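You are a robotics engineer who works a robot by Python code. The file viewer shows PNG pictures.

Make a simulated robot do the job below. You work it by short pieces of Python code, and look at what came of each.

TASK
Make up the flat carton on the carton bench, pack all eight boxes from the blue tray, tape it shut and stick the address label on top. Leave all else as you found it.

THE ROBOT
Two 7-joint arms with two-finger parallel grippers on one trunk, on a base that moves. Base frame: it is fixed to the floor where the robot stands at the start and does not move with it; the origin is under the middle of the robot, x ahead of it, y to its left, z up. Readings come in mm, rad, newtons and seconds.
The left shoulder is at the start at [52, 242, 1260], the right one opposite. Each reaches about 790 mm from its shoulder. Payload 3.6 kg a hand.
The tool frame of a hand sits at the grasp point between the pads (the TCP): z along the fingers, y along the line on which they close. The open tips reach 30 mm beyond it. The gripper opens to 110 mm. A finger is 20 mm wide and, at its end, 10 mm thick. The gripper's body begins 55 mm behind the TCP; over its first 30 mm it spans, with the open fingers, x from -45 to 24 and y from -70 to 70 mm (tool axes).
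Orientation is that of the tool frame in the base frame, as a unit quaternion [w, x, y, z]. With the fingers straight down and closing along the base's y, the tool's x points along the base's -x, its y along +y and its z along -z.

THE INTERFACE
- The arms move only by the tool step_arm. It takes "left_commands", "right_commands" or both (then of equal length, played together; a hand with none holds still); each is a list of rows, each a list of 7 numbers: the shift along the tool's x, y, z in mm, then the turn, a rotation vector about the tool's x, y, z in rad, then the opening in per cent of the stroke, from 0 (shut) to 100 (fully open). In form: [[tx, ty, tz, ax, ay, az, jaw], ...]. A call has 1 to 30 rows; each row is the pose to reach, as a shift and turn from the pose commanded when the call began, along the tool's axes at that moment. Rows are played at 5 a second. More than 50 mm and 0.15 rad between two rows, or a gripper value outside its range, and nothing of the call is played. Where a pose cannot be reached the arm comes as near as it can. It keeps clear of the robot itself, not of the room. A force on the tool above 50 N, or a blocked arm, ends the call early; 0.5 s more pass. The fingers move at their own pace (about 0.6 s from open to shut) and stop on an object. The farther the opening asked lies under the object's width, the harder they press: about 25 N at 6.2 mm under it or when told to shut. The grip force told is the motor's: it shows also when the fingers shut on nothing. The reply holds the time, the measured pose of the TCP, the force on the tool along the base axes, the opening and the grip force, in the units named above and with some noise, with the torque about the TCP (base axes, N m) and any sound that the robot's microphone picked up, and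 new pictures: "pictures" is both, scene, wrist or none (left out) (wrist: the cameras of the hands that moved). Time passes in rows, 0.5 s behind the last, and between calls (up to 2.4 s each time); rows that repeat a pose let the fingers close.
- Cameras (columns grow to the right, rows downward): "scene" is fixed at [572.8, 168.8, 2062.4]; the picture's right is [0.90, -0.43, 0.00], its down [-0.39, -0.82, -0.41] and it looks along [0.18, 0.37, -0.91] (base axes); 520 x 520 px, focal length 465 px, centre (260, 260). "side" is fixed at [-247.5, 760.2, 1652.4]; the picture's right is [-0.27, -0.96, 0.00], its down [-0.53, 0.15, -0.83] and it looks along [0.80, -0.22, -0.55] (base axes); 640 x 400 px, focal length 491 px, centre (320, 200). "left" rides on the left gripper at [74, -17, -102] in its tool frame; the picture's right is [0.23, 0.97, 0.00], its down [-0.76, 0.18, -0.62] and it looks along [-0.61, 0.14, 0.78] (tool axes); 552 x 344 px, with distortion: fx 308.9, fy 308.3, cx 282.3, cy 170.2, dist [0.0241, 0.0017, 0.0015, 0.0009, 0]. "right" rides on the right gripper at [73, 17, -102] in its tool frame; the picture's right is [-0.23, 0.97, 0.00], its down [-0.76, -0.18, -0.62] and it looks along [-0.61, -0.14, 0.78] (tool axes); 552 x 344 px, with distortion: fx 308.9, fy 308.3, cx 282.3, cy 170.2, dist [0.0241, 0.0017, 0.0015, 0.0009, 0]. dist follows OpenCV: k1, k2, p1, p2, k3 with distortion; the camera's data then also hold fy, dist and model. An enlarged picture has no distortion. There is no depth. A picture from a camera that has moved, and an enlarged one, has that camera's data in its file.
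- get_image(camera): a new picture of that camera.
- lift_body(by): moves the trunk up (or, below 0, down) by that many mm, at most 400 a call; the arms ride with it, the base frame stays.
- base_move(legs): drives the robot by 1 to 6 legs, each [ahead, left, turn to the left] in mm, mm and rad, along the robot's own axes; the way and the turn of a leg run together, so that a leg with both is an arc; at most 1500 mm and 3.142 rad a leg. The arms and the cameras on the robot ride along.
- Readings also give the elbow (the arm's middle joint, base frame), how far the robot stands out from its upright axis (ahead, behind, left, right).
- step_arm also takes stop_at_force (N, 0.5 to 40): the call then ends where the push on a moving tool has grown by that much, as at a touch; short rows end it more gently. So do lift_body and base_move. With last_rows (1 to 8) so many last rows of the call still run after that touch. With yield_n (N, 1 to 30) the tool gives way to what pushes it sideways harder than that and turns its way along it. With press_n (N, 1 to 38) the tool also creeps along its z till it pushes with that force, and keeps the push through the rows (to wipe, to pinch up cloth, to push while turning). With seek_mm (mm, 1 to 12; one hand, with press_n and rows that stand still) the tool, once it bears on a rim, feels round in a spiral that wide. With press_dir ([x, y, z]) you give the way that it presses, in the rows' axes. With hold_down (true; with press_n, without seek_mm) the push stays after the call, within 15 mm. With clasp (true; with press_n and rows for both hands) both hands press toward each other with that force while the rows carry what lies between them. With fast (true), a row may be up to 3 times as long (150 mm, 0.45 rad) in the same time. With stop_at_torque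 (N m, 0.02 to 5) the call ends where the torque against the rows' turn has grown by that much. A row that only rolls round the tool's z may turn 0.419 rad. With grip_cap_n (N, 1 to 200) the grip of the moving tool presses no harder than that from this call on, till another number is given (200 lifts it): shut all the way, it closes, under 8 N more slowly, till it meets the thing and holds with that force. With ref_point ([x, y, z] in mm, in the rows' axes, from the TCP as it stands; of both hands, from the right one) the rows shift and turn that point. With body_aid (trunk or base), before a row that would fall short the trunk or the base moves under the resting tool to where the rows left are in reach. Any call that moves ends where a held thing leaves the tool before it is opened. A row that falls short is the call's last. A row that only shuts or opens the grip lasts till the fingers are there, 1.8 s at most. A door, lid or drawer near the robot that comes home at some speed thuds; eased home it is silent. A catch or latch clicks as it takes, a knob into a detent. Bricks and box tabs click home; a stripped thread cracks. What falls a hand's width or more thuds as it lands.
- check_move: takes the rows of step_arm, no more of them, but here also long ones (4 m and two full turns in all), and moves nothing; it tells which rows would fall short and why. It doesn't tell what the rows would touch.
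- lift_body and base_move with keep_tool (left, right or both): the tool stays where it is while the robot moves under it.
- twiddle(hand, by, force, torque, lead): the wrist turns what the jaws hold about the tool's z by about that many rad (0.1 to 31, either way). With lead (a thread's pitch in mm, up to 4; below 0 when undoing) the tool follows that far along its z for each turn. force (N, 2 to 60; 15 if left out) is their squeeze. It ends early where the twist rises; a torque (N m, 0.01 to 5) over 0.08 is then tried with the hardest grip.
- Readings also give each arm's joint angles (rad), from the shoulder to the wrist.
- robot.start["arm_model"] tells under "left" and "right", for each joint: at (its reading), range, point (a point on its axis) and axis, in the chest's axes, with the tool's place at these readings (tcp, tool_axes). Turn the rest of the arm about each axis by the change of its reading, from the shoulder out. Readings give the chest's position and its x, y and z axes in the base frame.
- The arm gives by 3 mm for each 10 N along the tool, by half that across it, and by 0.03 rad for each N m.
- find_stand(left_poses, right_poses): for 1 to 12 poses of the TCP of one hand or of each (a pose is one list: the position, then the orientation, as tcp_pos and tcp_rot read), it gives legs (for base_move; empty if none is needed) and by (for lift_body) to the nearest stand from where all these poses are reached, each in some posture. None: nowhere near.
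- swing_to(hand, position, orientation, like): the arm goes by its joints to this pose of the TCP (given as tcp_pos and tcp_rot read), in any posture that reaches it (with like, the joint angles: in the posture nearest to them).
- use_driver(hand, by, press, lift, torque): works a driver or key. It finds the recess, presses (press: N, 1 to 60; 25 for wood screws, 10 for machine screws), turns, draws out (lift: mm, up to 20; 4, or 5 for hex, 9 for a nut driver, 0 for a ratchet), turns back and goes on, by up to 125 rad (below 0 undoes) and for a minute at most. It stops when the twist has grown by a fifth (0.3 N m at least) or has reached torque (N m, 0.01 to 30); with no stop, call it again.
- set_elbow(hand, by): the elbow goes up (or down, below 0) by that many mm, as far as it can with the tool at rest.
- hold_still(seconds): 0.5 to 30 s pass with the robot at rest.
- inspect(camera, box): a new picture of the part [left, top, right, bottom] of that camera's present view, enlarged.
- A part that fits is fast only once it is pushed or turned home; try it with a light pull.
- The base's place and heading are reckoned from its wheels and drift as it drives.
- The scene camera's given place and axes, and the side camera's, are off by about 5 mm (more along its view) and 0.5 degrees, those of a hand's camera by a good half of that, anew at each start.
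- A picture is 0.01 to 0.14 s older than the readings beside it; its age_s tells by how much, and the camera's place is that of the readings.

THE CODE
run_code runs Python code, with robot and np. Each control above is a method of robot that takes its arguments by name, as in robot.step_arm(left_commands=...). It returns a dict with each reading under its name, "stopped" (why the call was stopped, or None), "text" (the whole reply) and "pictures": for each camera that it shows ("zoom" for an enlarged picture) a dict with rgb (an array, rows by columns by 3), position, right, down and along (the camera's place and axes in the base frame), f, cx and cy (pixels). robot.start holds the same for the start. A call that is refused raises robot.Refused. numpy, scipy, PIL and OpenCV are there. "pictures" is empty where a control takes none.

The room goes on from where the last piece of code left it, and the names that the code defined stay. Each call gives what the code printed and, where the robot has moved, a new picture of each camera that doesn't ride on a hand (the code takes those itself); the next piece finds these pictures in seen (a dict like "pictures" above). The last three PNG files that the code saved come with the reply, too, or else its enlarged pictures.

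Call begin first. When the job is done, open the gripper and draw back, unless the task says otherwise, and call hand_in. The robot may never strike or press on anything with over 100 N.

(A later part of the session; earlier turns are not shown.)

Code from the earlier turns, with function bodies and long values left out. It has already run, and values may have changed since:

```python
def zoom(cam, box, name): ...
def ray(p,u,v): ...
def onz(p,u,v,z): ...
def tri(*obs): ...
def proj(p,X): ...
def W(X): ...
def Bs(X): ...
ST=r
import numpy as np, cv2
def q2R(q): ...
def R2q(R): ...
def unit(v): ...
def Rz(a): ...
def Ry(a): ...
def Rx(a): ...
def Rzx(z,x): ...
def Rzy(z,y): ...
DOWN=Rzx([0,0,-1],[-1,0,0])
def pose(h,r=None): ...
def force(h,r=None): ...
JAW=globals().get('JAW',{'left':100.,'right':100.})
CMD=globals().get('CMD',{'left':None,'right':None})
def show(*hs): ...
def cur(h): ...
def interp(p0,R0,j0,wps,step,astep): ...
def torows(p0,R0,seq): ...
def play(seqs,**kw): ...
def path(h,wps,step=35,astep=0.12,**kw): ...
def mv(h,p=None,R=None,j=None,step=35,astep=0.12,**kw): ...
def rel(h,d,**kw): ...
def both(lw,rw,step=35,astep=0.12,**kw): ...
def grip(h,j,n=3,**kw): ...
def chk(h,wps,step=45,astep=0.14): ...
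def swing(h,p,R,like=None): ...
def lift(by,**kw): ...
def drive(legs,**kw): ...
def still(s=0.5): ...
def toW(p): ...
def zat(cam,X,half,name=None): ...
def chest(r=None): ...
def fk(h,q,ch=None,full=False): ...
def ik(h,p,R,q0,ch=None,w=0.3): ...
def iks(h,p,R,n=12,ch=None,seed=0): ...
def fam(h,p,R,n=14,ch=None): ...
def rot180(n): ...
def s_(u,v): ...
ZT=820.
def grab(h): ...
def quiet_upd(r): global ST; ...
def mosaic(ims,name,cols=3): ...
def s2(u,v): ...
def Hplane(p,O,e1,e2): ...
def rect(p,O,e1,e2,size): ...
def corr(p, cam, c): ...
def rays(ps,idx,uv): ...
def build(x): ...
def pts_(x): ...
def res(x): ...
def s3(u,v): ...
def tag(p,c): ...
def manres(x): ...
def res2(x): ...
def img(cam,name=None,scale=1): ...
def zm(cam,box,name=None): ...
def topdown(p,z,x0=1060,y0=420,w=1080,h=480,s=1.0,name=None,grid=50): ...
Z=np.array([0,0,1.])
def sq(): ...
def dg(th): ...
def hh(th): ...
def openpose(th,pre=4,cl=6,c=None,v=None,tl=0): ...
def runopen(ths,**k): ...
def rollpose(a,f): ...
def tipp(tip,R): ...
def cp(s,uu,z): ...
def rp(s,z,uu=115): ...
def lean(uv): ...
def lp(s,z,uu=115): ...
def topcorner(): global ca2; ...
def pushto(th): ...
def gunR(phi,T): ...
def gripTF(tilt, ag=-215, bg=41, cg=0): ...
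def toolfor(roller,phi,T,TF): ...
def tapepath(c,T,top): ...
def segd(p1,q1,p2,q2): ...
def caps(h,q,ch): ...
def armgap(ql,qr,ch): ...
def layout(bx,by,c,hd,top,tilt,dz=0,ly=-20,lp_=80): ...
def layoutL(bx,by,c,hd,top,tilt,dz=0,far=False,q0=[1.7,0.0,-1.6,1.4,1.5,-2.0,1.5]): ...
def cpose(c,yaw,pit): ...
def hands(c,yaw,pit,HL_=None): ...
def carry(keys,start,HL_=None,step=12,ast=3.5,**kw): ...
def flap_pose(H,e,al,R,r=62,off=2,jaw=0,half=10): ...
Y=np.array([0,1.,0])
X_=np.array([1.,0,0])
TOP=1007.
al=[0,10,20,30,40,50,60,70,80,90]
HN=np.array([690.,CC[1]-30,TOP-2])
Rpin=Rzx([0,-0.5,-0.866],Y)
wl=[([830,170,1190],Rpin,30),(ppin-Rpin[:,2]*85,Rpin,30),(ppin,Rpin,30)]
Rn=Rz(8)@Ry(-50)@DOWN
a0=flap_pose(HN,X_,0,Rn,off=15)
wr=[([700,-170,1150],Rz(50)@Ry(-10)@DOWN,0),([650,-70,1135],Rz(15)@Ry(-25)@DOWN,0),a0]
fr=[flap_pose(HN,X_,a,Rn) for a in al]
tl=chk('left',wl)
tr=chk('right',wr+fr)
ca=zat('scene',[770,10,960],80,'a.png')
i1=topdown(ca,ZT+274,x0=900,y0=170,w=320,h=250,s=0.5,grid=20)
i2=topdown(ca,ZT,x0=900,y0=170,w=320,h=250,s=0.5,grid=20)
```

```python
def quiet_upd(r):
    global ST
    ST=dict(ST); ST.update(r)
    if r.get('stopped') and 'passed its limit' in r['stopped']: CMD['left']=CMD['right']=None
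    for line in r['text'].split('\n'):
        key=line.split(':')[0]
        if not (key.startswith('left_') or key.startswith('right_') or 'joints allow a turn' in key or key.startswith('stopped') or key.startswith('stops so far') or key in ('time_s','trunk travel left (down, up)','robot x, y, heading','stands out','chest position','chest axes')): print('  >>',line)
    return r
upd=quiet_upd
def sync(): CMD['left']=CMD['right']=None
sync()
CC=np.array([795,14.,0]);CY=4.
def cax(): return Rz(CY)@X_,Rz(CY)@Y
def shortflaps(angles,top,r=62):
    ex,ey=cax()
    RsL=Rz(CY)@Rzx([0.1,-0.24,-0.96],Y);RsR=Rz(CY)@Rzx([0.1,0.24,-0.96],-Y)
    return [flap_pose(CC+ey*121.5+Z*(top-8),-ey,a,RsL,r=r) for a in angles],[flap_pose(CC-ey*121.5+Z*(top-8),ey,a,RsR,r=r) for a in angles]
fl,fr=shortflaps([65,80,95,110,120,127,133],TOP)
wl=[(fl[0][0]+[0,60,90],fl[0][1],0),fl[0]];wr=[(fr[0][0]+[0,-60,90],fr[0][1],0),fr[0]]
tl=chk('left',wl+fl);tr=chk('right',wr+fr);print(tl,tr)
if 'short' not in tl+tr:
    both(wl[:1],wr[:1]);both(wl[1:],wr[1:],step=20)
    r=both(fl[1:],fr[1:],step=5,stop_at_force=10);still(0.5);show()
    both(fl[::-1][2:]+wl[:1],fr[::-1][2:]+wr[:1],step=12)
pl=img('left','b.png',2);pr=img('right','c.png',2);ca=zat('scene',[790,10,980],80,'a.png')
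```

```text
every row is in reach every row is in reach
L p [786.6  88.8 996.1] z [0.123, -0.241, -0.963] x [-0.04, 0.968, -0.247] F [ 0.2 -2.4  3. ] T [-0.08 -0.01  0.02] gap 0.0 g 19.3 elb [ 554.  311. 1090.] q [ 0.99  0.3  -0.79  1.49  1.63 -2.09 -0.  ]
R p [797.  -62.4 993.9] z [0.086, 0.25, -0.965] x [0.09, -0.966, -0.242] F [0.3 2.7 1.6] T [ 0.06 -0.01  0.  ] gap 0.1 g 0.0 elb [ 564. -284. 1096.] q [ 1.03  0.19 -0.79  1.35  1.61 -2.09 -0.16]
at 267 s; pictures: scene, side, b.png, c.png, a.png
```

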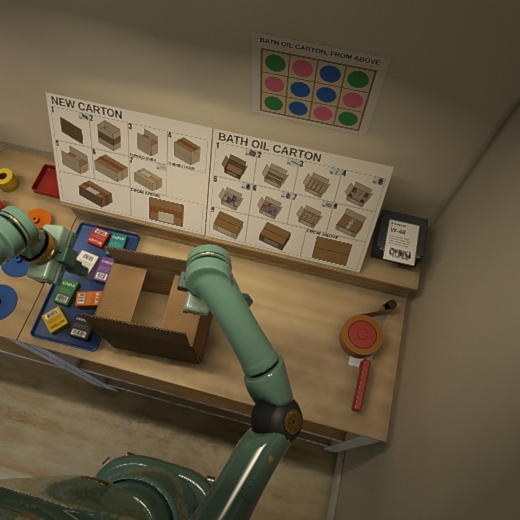

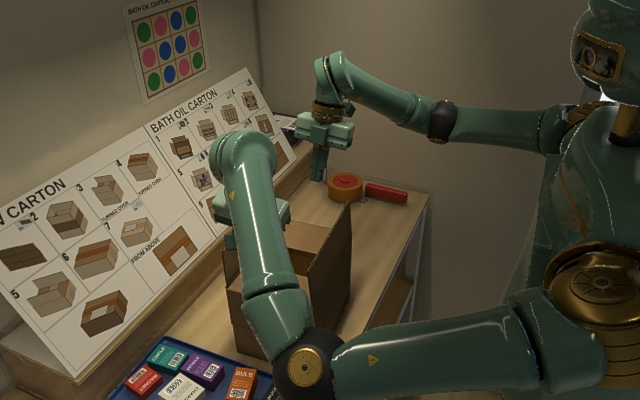

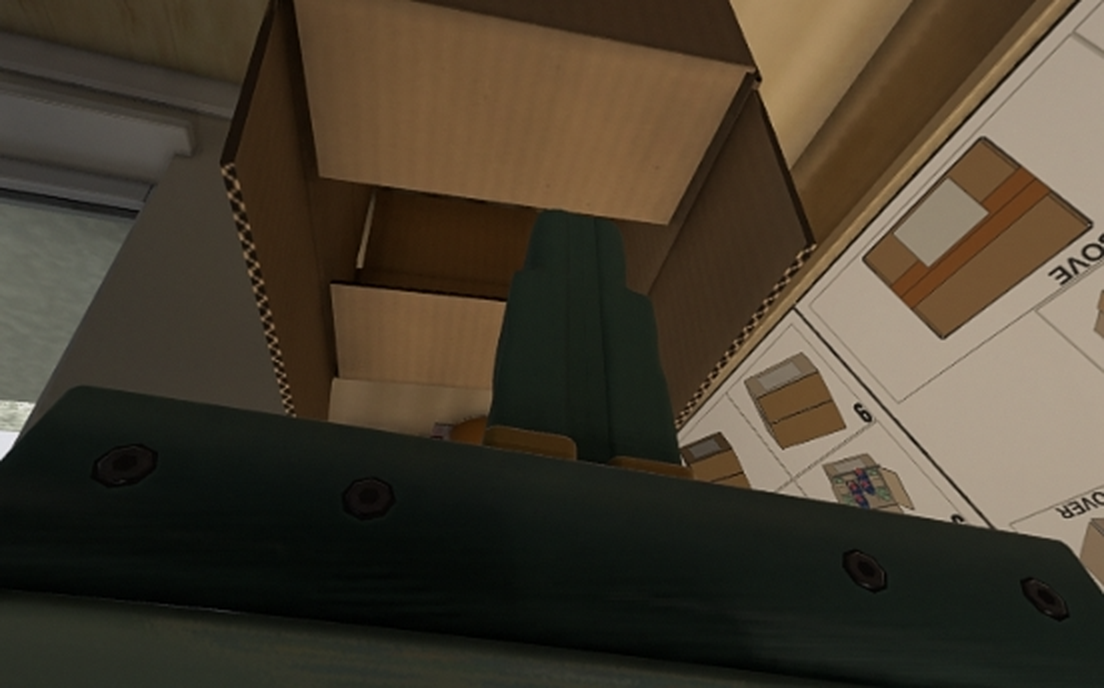

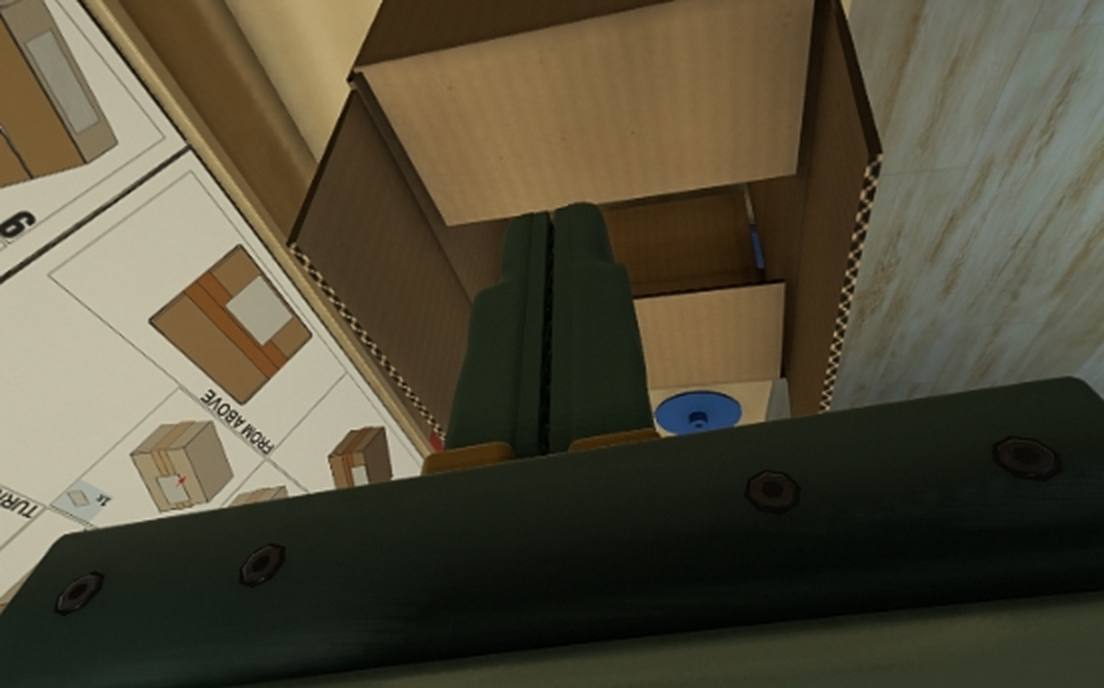

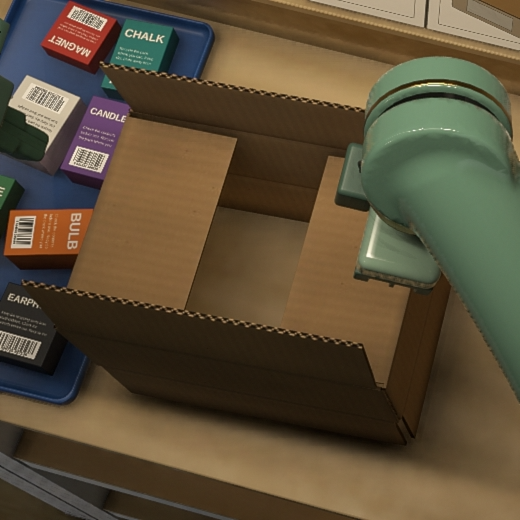

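```python
print(tri((pl,667/2,225/2),(ca,237,138)),tri((pr,445/2,226/2),(ca,328,156)),tri((pl,748/2,72/2),(ca,131,117)))
for n,uv in dict(nl=(22,283),nr=(361,345),fl=(100,63)).items(): print(n,onz(ca,*uv,ZT+274))
print(onz(ca,404,446,ZT),onz(ca,133,392,ZT))
```

```text
(array([ 874.03,   55.93, 1000.27]), [0.2, 0.2]) (array([881.35, -14.38, 994.65]), [1.4, 1.4]) (array([ 869.42,  139.67, 1002.89]), [0.5, 0.5])
nl [ 705.67  123.32 1094.  ]
nr [ 723.33 -108.31 1094.  ]
fl [ 871.01  136.61 1094.  ]
[ 714.27 -107.46  820.  ] [699.28 123.44 820.  ]
at 267 s; pictures: none, as the robot has not moved
```

```python
ex,ey=cax()
HN=CC-ex*86.5-ey*30+Z*(TOP-3);HF=CC+ex*86.5+ey*60+Z*(TOP-3)
Rpin=Rz(CY)@Rzx([0,-0.55,-0.835],Y)
ppin=CC+ex*86+ey*66+Z*(1094-22)
wl=[(ppin-Rpin[:,2]*85,Rpin,30),(ppin,Rpin,30)]
Rn=Rz(8)@Ry(-50)@DOWN
a0=flap_pose(HN,ex,0,Rn,off=15)
wr=[([720,-150,1160],Rz(50)@Ry(-10)@DOWN,10),([665,-70,1140],Rz(15)@Ry(-25)@DOWN,0),a0]
fr=[flap_pose(HN,ex,a,Rn) for a in al]
tl=chk('left',wl);tr=chk('right',wr+fr);print(tl,tr)
if 'short' not in tl+tr:
    path('right',wr);path('left',wl[:1]);path('left',wl[1:],step=15,stop_at_force=5);grip('left',0,4);show()
    r=path('right',fr[:-1],step=5,stop_at_force=10);still(0.5);show()
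zat('scene',[790,10,1020],90,'a.png');img('left','b.png',2);img('right','c.png',2);
```

```text
every row is in reach every row is in reach
L p [ 875.7   84.9 1073. ] z [0.046, -0.552, -0.833] x [-0.056, 0.831, -0.553] F [-0.5 -0.2  1. ] T [-0.01 -0.07  0.02] gap 3.0 g 24.7 elb [ 595.  267. 1160.] q [ 1.25  0.15 -0.57  0.88  1.8  -1.99 -0.4 ]
R p [ 667.5  -26.3 1084.3] z [0.76, 0.102, -0.642] x [-0.635, -0.093, -0.767] F [ 0.5  0.  -1. ] T [-0.01  0.   -0.08] gap 0.1 g 19.3 elb [ 595. -328. 1190.] q [ 1.43  0.36 -1.58  2.29  1.28 -2.24  2.45]
L p [ 876.3   86.  1073.3] z [0.066, -0.549, -0.833] x [-0.065, 0.831, -0.553] F [ 4.7 -0.2  0.2] T [ 0.08 -0.35  0.6 ] gap 3.2 g 25.4 elb [ 596.  272. 1161.] q [ 1.25  0.15 -0.57  0.9   1.78 -1.97 -0.39]
R p [ 745.2  -20.4 1044.7] z [0.76, 0.109, -0.64] x [-0.633, -0.094, -0.768] F [-5.7 -0.4  4.6] T [0.02 0.04 0.01] gap 0.1 g 19.4 elb [ 590. -332. 1171.] q [ 1.36  0.37 -1.58  2.    0.97 -1.83  2.08]
at 283 s; pictures: scene, side, a.png, b.png, c.png
```

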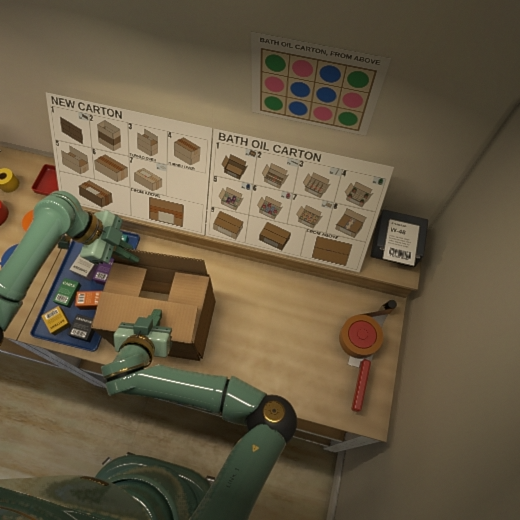

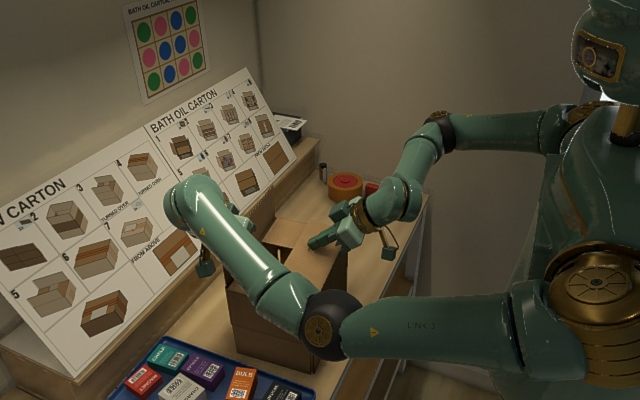

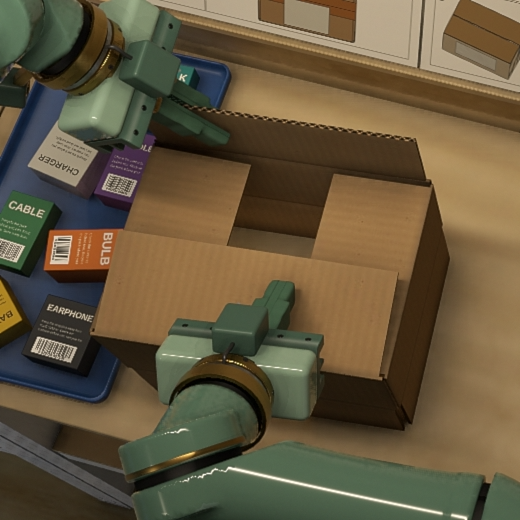

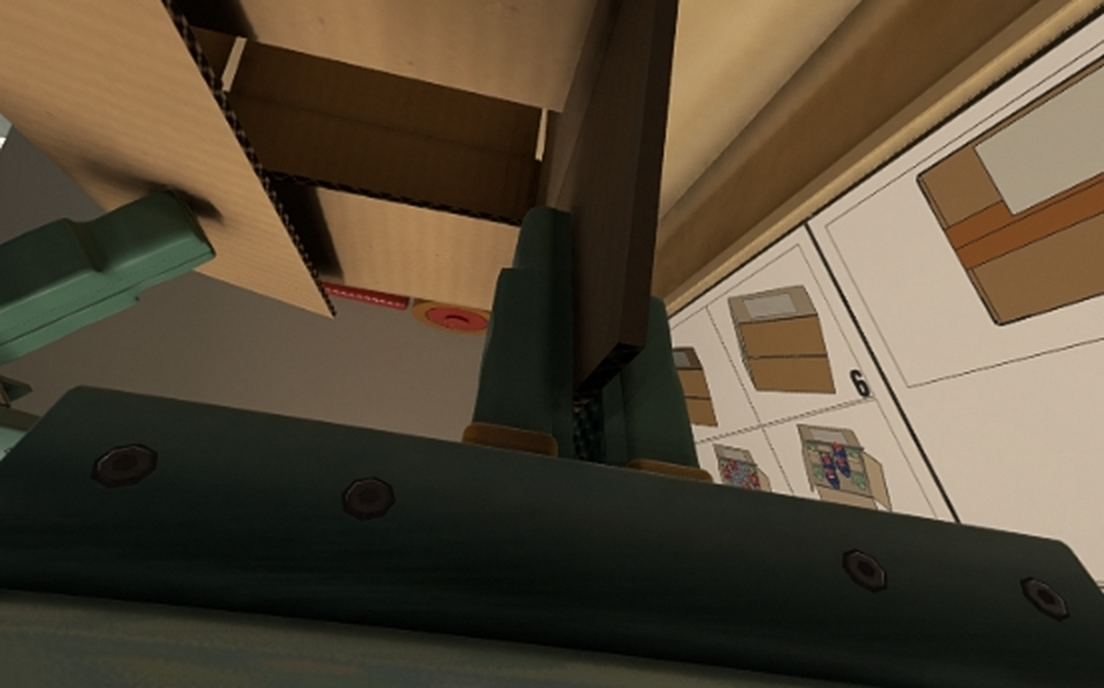

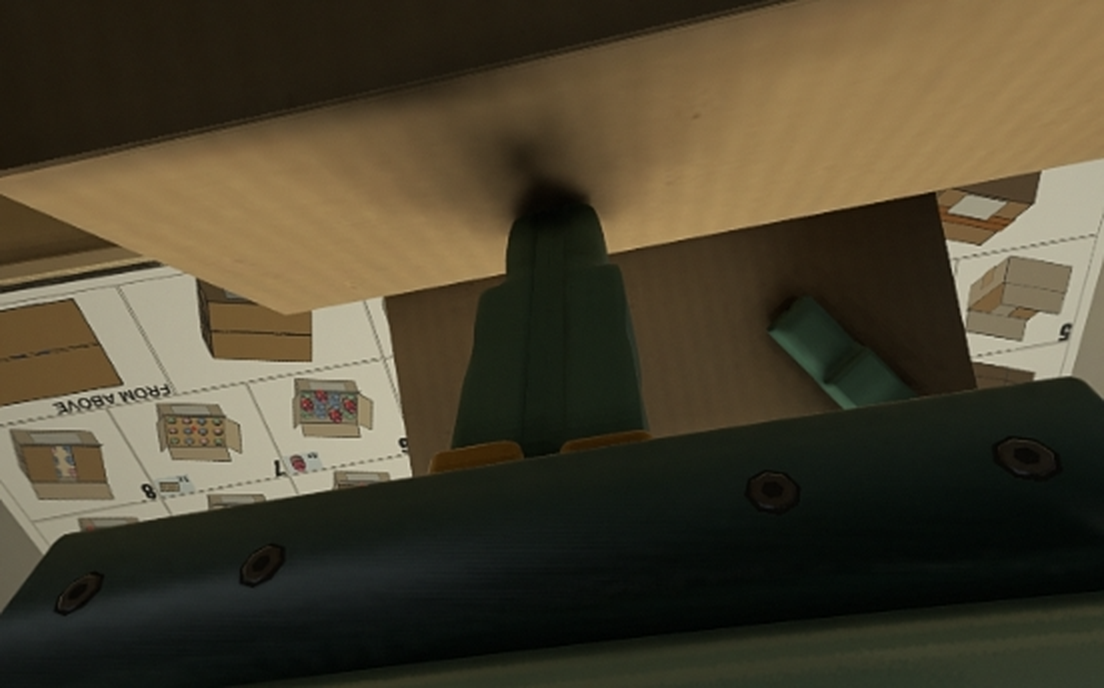

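```python
rel('right',-ex*4,step=2);grip('left',30,3);mv('left',cur('left')[0]-cur('left')[1][:,2]*85,step=15)
for k in range(8):
    r=rel('right',[0,0,-4],step=2,stop_at_force=10);still(0.5)
    print(force('right').round(1),pose('right')[0].round(1))
    if force('right')[2]>16: break
zat('scene',[790,10,1020],90,'a.png');img('left','b.png',2);img('right','c.png',2);
```

```text
[0.4 0.8 4.4] [ 745.5  -22.  1041.5]
[-0.2 -0.1  5. ] [ 745.4  -21.8 1037.8]
  !! right off by 5.1 mm 0.016 rad
[ 0.2 -0.5 11. ] [ 744.3  -23.5 1034.9]
  !! right off by 8.4 mm 0.023 rad
[-0.7  0.2 18.7] [ 744.2  -23.3 1034.6]
at 291 s; pictures: scene, side, a.png, b.png, c.png
```

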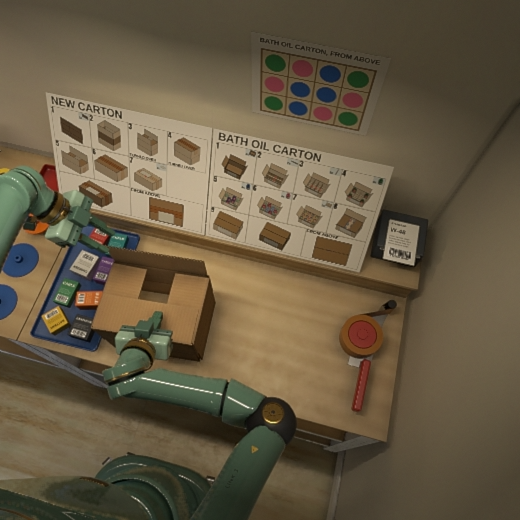

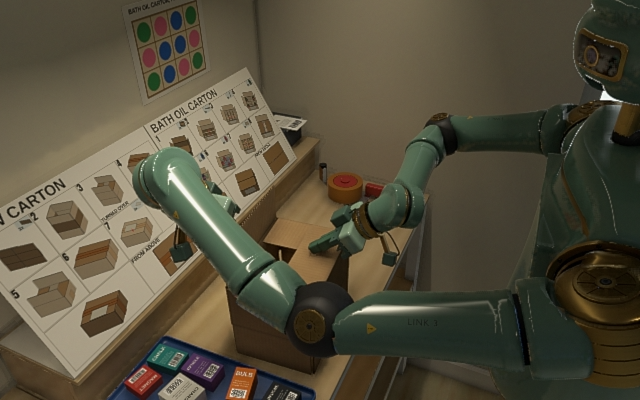

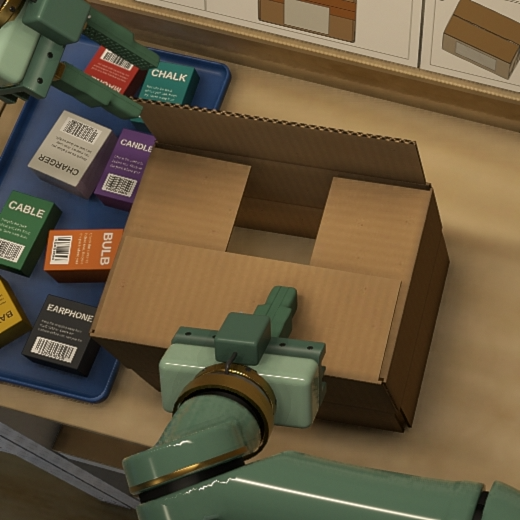

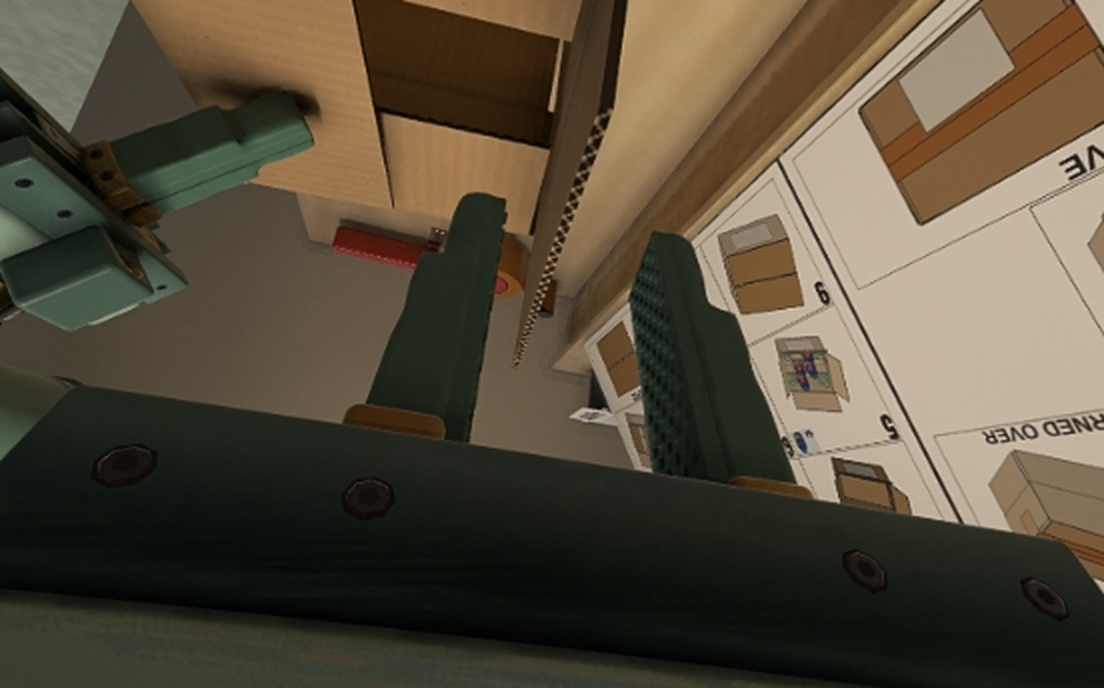

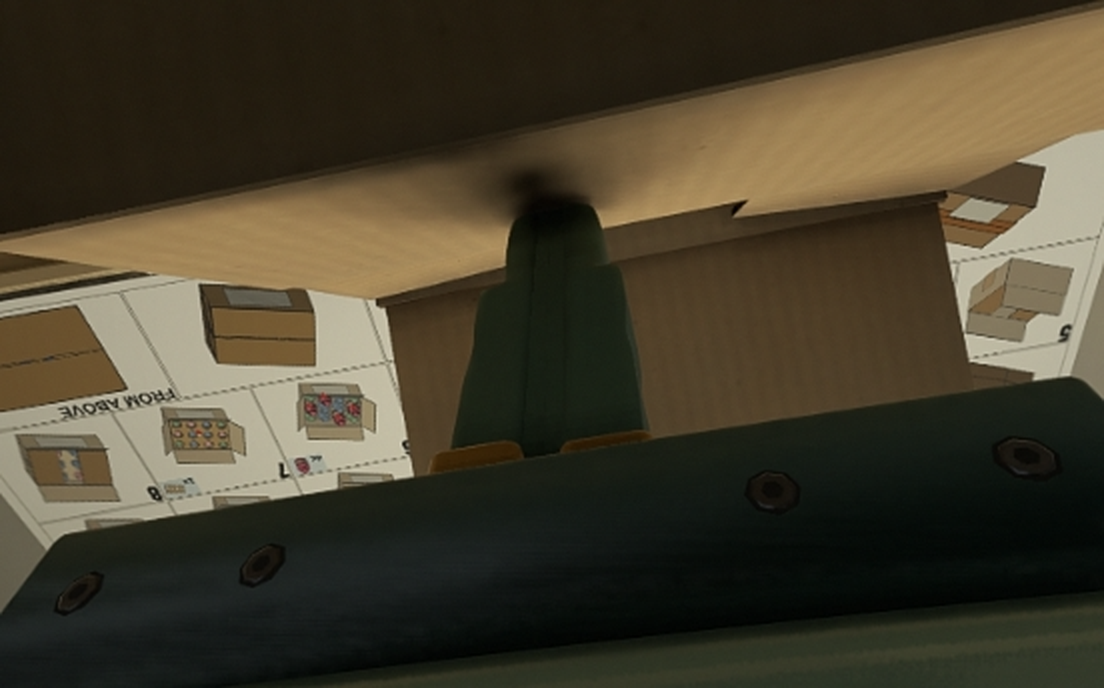

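```python
TOP=1007.5
HF=CC+ex*86.5+ey*45+Z*(TOP-3)
a0=flap_pose(HF,-ex,0,Rpin,off=14)
wl=[(a0[0]-Rpin[:,2]*75,Rpin,0),a0]
fl=[flap_pose(HF,-ex,a,Rpin,r=62+0.03*a) for a in [0,10,20,30,40,50,60,70,80,86]]
tl=chk('left',wl+fl);print(tl)
if 'short' not in tl:
    path('left',wl[:1],step=15);path('left',wl[1:],step=10,stop_at_force=5)
    r=path('left',fl,step=5,stop_at_force=10);still(0.5);show()
    for k in range(5):
        r=rel('left',[0,0,-3],step=2,stop_at_force=10);still(0.5)
        print(force('left').round(1),pose('left')[0].round(1))
        if force('left')[2]>14: break
zat('scene',[790,10,1020],90,'a.png');img('left','b.png',2);img('right','c.png',2);
```

```text
every row is in reach
STOPPED stopped in row 19 (left hand): the force on the tool changed by as much as was asked; the commanded pose now lies on the row's line, as far along as the tool got
L p [ 842.    79.  1086.3] z [0.041, -0.551, -0.833] x [-0.055, 0.831, -0.553] F [1.1 1.  0.2] T [-0.03 -0.01 -0.03] gap 0.0 g 19.2 elb [ 584.  293. 1144.] q [ 1.18  0.22 -0.61  1.15  1.89 -2.04 -0.21]
R p [ 744.7  -21.3 1034.5] z [0.774, 0.107, -0.625] x [-0.618, -0.091, -0.781] F [-0.2 -0.6  3.9] T [-0.03 -0.04 -0.03] gap 0.1 g 20.0 elb [ 587. -328. 1167.] q [ 1.34  0.37 -1.61  1.99  0.91 -1.81  2.1 ]
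[2.  0.8 2.5] [ 842.    77.9 1083.8]
[1.9 0.  1.8] [ 842.1   78.6 1080.3]
[1.6 0.3 1.9] [ 843.1   79.4 1076.4]
[1.6 0.9 0.2] [ 843.5   79.9 1074.6]
[2.  1.5 2.1] [ 842.5   79.  1071.7]
at 308 s; pictures: scene, side, a.png, b.png, c.png
```

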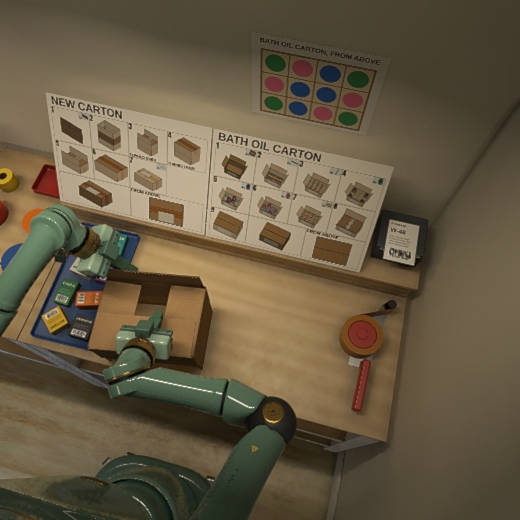

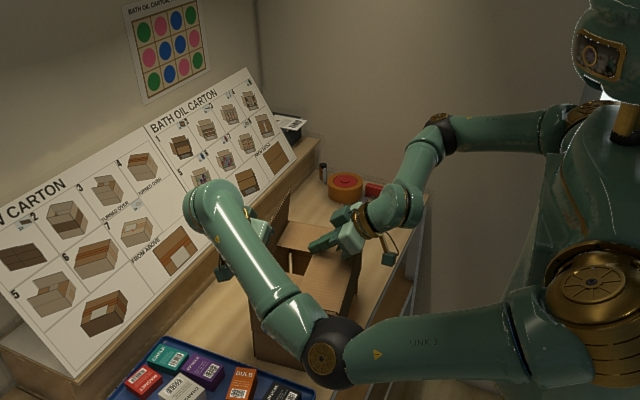

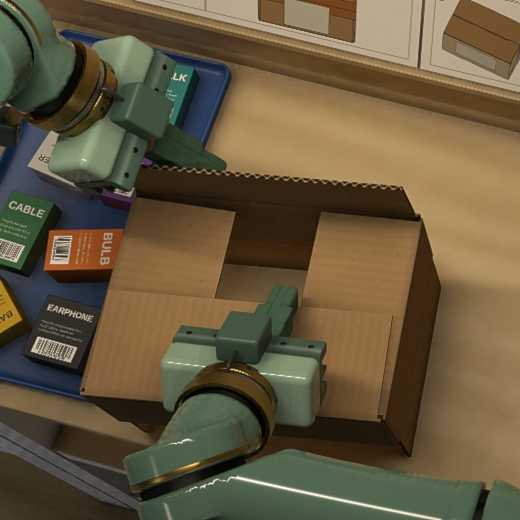

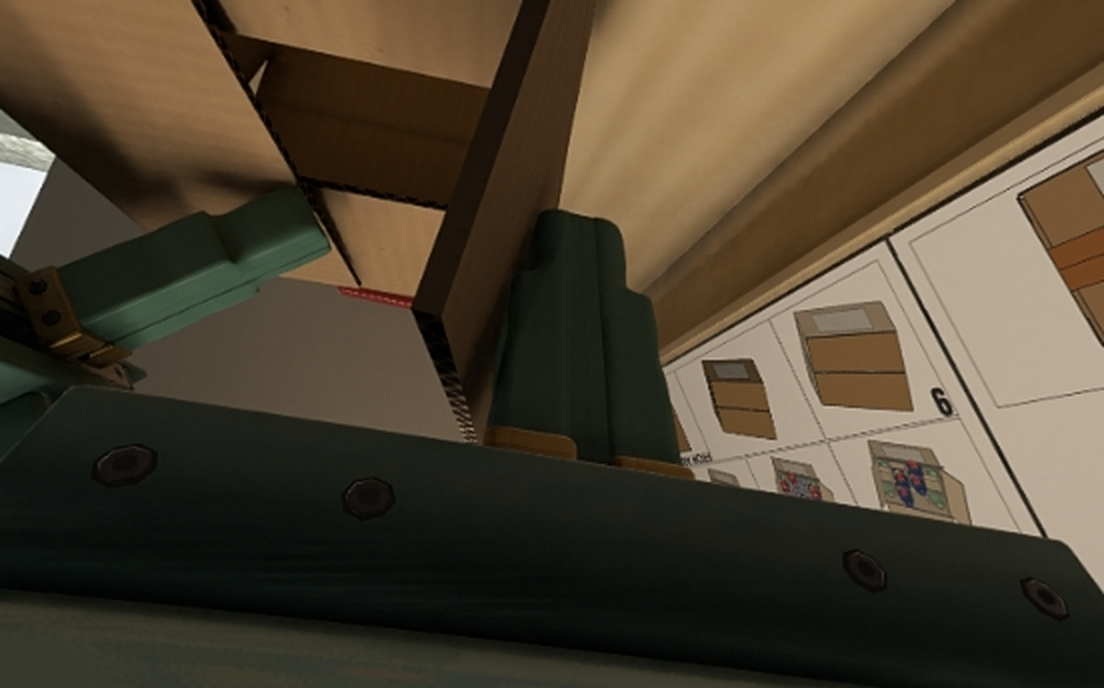

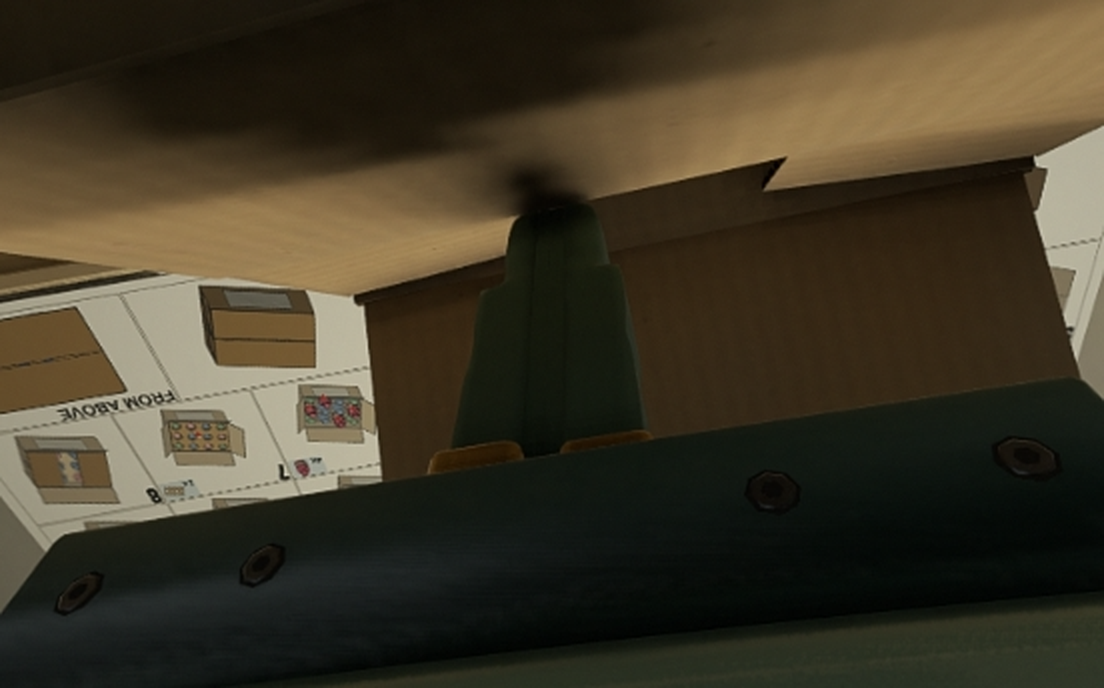

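```python
p=cur('left')[0]+ex*12
path('left',[(p,None),(p-Rpin[:,2]*80,None),([800,300,1170],None)],step=15);show()
ca=zat('scene',[770,10,980],80,'a.png');pl=img('left','b.png',2)
i1=topdown(ca,TOP,x0=900,y0=170,w=320,h=260,s=0.5,grid=20);i2=topdown(ca,ZT,x0=900,y0=170,w=320,h=260,s=0.5,grid=20)
mosaic([i1,i2],'c.png',2)
```

```text
L p [ 799.7  300.  1171.4] z [0.043, -0.551, -0.834] x [-0.055, 0.832, -0.552] F [-0.8  0.2  0.3] T [-0.01  0.01  0.01] gap 0.0 g 19.3 elb [ 533.  433. 1196.] q [ 1.27  0.73 -0.58  1.24  2.48 -2.38 -0.15]
R p [ 744.5  -21.4 1035. ] z [0.775, 0.108, -0.623] x [-0.616, -0.09, -0.783] F [-0.3 -0.4  5.1] T [-0.   -0.12  0.05] gap 0.1 g 20.0 elb [ 587. -328. 1167.] q [ 1.34  0.37 -1.61  1.99  0.9  -1.81  2.1 ]
at 313 s; pictures: scene, side, a.png, b.png, c.png
```

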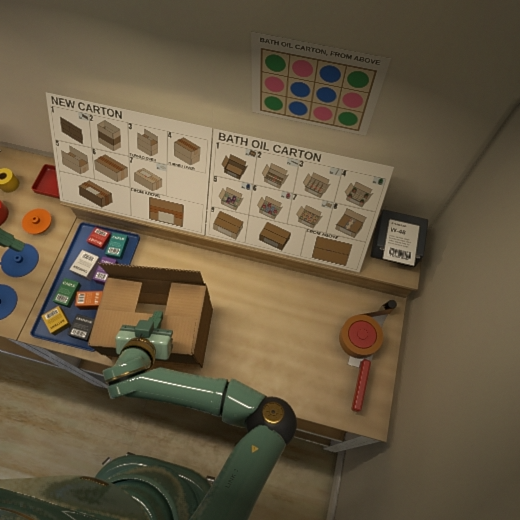

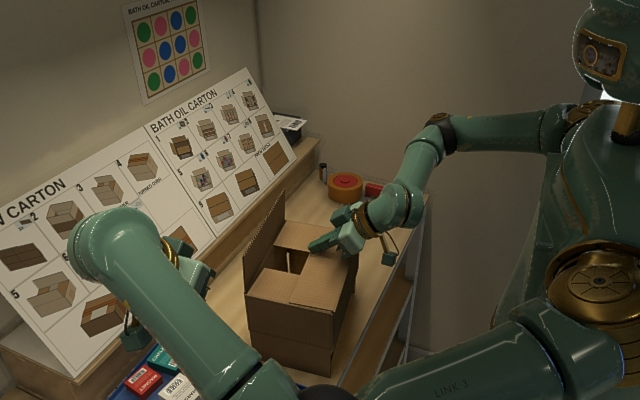

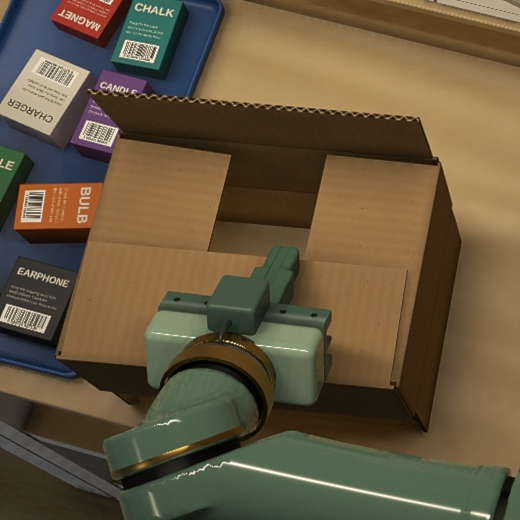

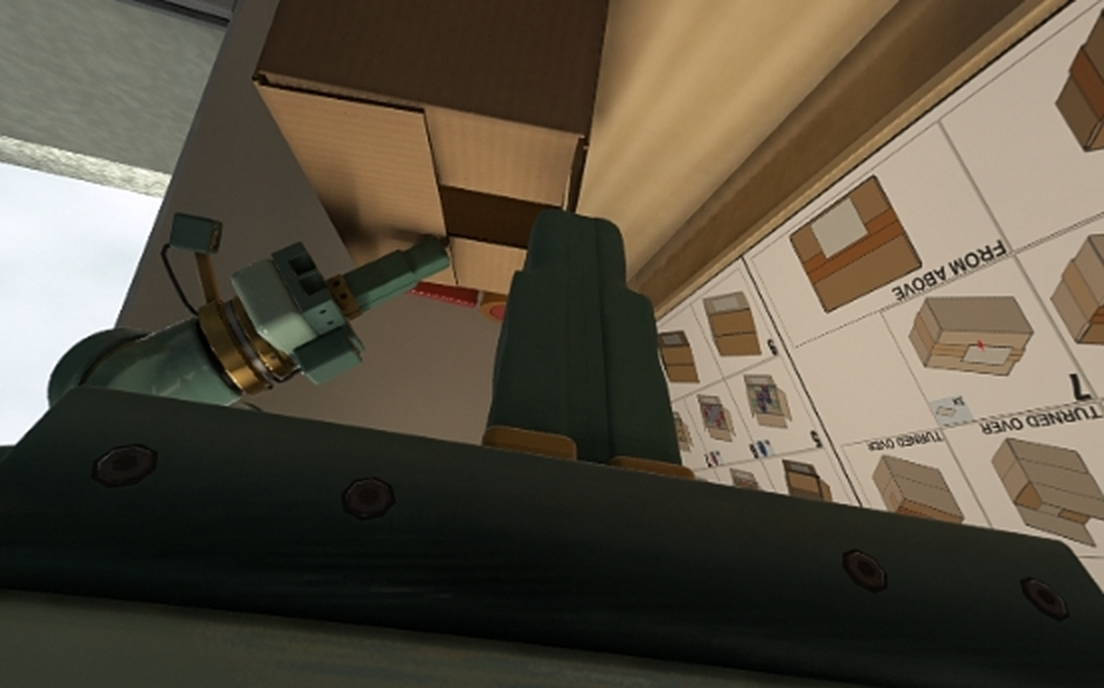

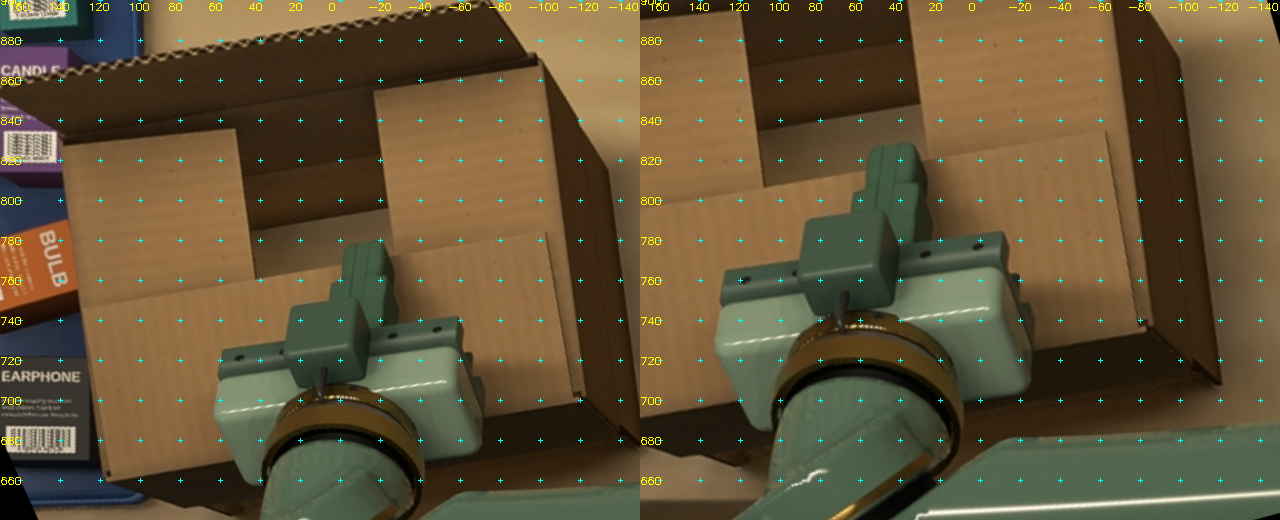

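```python
sync()
path('right',[(cur('right')[0]+[-15,0,25],None),(cur('right')[0]+[-60,0,75],None)],step=8)
path('right',[([660,-150,1130],Rz(30)@Ry(-25)@DOWN),([680,-260,1020],Rz(60)@Ry(-20)@DOWN),([720,-250,930],Rz(75)@Ry(-25)@DOWN)]);show('right')
pr=img('right','c.png',2)
ca=zat('scene',[770,10,960],80,'a.png');cb=zat('side',[770,10,930],100,'b.png')
```

```text
!! right off by 4.4 mm 0.005 rad
  !! right off by 4.1 mm 0.007 rad
R p [ 719.8 -250.3  925.9] z [0.103, 0.409, -0.907] x [-0.238, -0.875, -0.422] F [-0.1  0.1  0.3] T [0.01 0.02 0.01] gap 0.1 g 19.4 elb [ 455. -483. 1139.] q [ 0.93  0.96 -1.1   1.7   1.82 -1.35 -0.33]
at 319 s; pictures: scene, side, c.png, a.png, b.png
```

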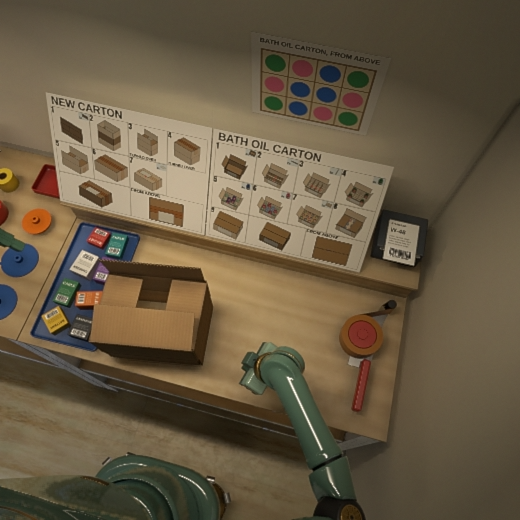

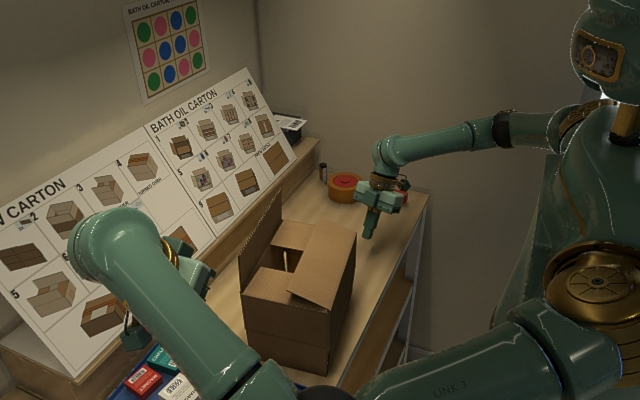

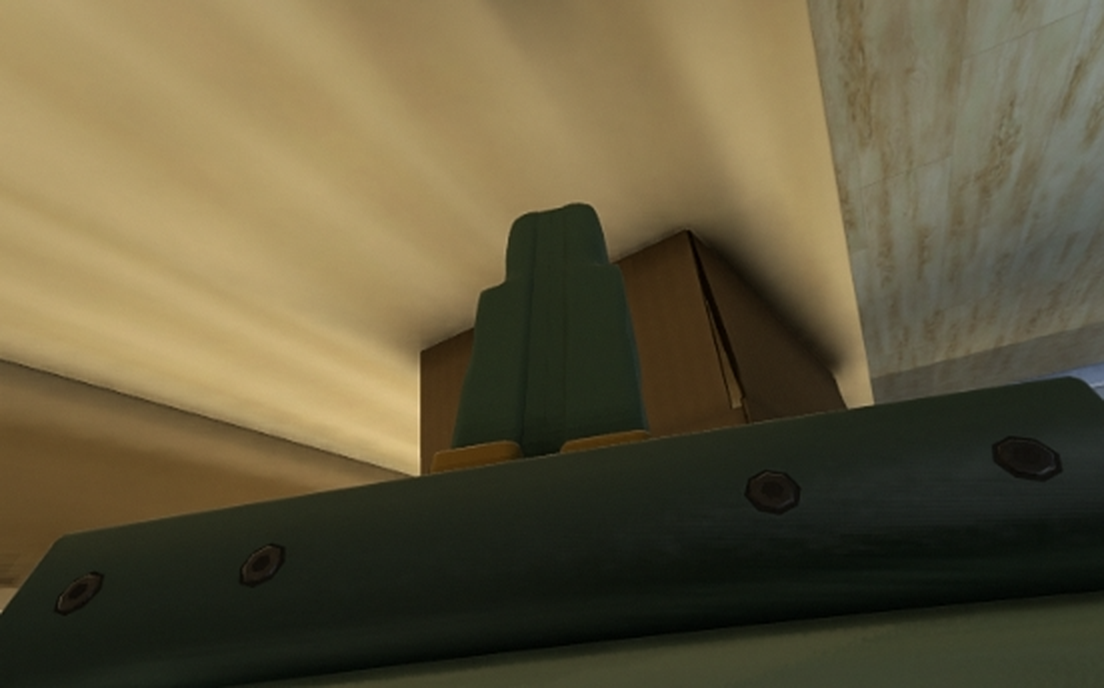

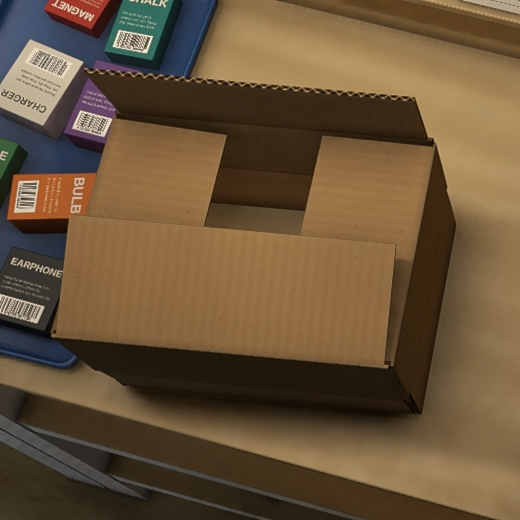

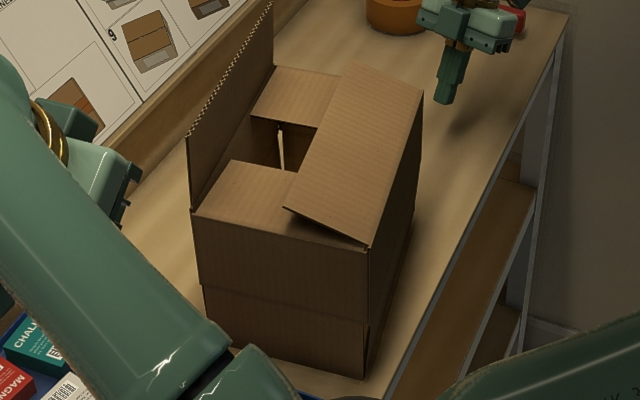

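```python
for n,(a,b) in dict(tipL=((68,217),(283,207)),tipR=((395,244),(353,64)),hingeL=((54,335),(369,247)),hingeR=((386,362),(422,90)),farL=((85,69),(186,135)),farR=((414,98),(273,1)),cFR=((433,142),(275,66)),cFL=((117,119),(192,211))).items(): print(n,tri((ca,*a),(cb,*b)))
print(onz(ca,421,413,ZT),onz(ca,455,222,ZT),onz(cb,364,379,ZT),onz(ca,126,386,ZT))
```

```text
tipL (array([ 746.63,  129.73, 1037.41]), [0.5, 0.5])
tipR (array([ 785.61, -100.79, 1031.78]), [2.6, 2.6])
hingeL (array([ 668.94,  117.22, 1008.09]), [0.0, 0.0])
hingeR (array([ 709.4 , -116.08, 1008.21]), [1.3, 1.3])
farL (array([ 837.32,  135.97, 1095.08]), [0.3, 0.3])
farR (array([ 874.62,  -93.77, 1093.82]), [1.0, 1.0])
cFR (array([ 878.98,  -96.78, 1003.82]), [0.6, 0.6])
cFL (array([ 837.58,  140.01, 1005.13]), [1.9, 1.9])
[ 715.04 -118.95  820.  ] [879.06 -97.28 820.  ] [674.54 117.79 820.  ] [674.02 122.22 820.  ]
at 319 s; pictures: none, as the robot has not moved
```

```python
CC=np.array([773,11.,0]);CY=9.5;ex,ey=cax()
def press(h,n,d=(0,0,-1),rows=5,hold=True,**kw):
    p,R=cur(h);return play({h:[(p,R,JAW[h])]*rows},press_n=n,press_dir=[float(x) for x in R.T@np.array(d,float)],**({'hold_down':True} if hold else {}),**kw)
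Rn=Rz(CY)@Ry(-52)@DOWN
HN=CC-ex*86.5-ey*15+Z*(TOP-2)
pp=flap_pose(HN,ex,90,Rn,r=52,jaw=40)
wr=[([680,-260,1020],Rz(60)@Ry(-20)@DOWN),([660,-150,1130],Rz(30)@Ry(-25)@DOWN,40),(pp[0]+[-10,0,55],Rn,40),(pp[0]+Z*25,Rn,40)]
t=chk('right',wr+[pp]);print(t)
if 'short' not in t:
    path('right',wr);path('right',[(pp[0]+Z*1,Rn)],step=5,stop_at_force=12);show('right')
    press('right',22);show('right')
    Rpin=Rz(CY)@Rzx([0,-0.5,-0.866],Y)
    HF=CC+ex*86.5+ey*35+Z*(TOP-3)
    a0=flap_pose(HF,-ex,0,Rpin,off=14,r=66)
    path('left',[(a0[0]-Rpin[:,2]*75,Rpin,0)]);show()
    path('left',[a0],step=10,stop_at_force=5);show()
zat('scene',[790,10,1020],90,'a.png');img('left','b.png',2);
```

```text
every row is in reach
  !! right off by 4.4 mm 0.010 rad
R p [ 719.1  -12.7 1035.7] z [0.777, 0.128, -0.616] x [-0.608, -0.103, -0.788] F [-0.4 -0.1  7.8] T [ 0.03 -0.13 -0.01] gap 44.6 g 0.1 elb [ 578. -330. 1150.] q [ 1.26  0.36 -1.57  2.07  0.89 -1.91  2.11]
R p [ 719.2  -13.3 1034.8] z [0.787, 0.133, -0.603] x [-0.594, -0.101, -0.798] F [ 0.2 -0.4 22.9] T [ 0.05 -0.43 -0.04] gap 44.6 g 0.0 elb [ 574. -327. 1145.] q [ 1.25  0.36 -1.57  2.07  0.86 -1.91  2.12]
L p [ 867.   115.8 1161. ] z [0.076, -0.497, -0.865] x [-0.141, 0.853, -0.502] F [-0.1 -0.3 -0.1] T [ 0.01 -0.02 -0.04] gap 0.0 g 20.1 elb [ 604.  296. 1210.] q [ 1.4   0.24 -0.66  0.98  2.   -2.16 -0.1 ]
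R p [ 719.1  -12.9 1034.7] z [0.787, 0.136, -0.602] x [-0.594, -0.102, -0.798] F [ 0.7  1.  22.7] T [ 0.06 -0.38  0.01] gap 44.6 g 0.2 elb [ 574. -327. 1145.] q [ 1.25  0.36 -1.57  2.07  0.86 -1.91  2.12]
L p [ 873.8   76.4 1096.6] z [0.077, -0.496, -0.865] x [-0.141, 0.853, -0.502] F [-0.3  1.2 -0.4] T [-0.04  0.03  0.  ] gap 0.0 g 19.0 elb [ 600.  270. 1176.] q [ 1.31  0.16 -0.67  0.92  1.82 -1.98 -0.23]
R p [ 719.   -13.2 1034.7] z [0.787, 0.136, -0.602] x [-0.594, -0.102, -0.798] F [ 0.7  0.1 21.2] T [ 0.05 -0.37  0.03] gap 44.6 g 0.0 elb [ 574. -327. 1145.] q [ 1.25  0.36 -1.57  2.07  0.86 -1.91  2.12]
at 331 s; pictures: scene, side, a.png, b.png
```

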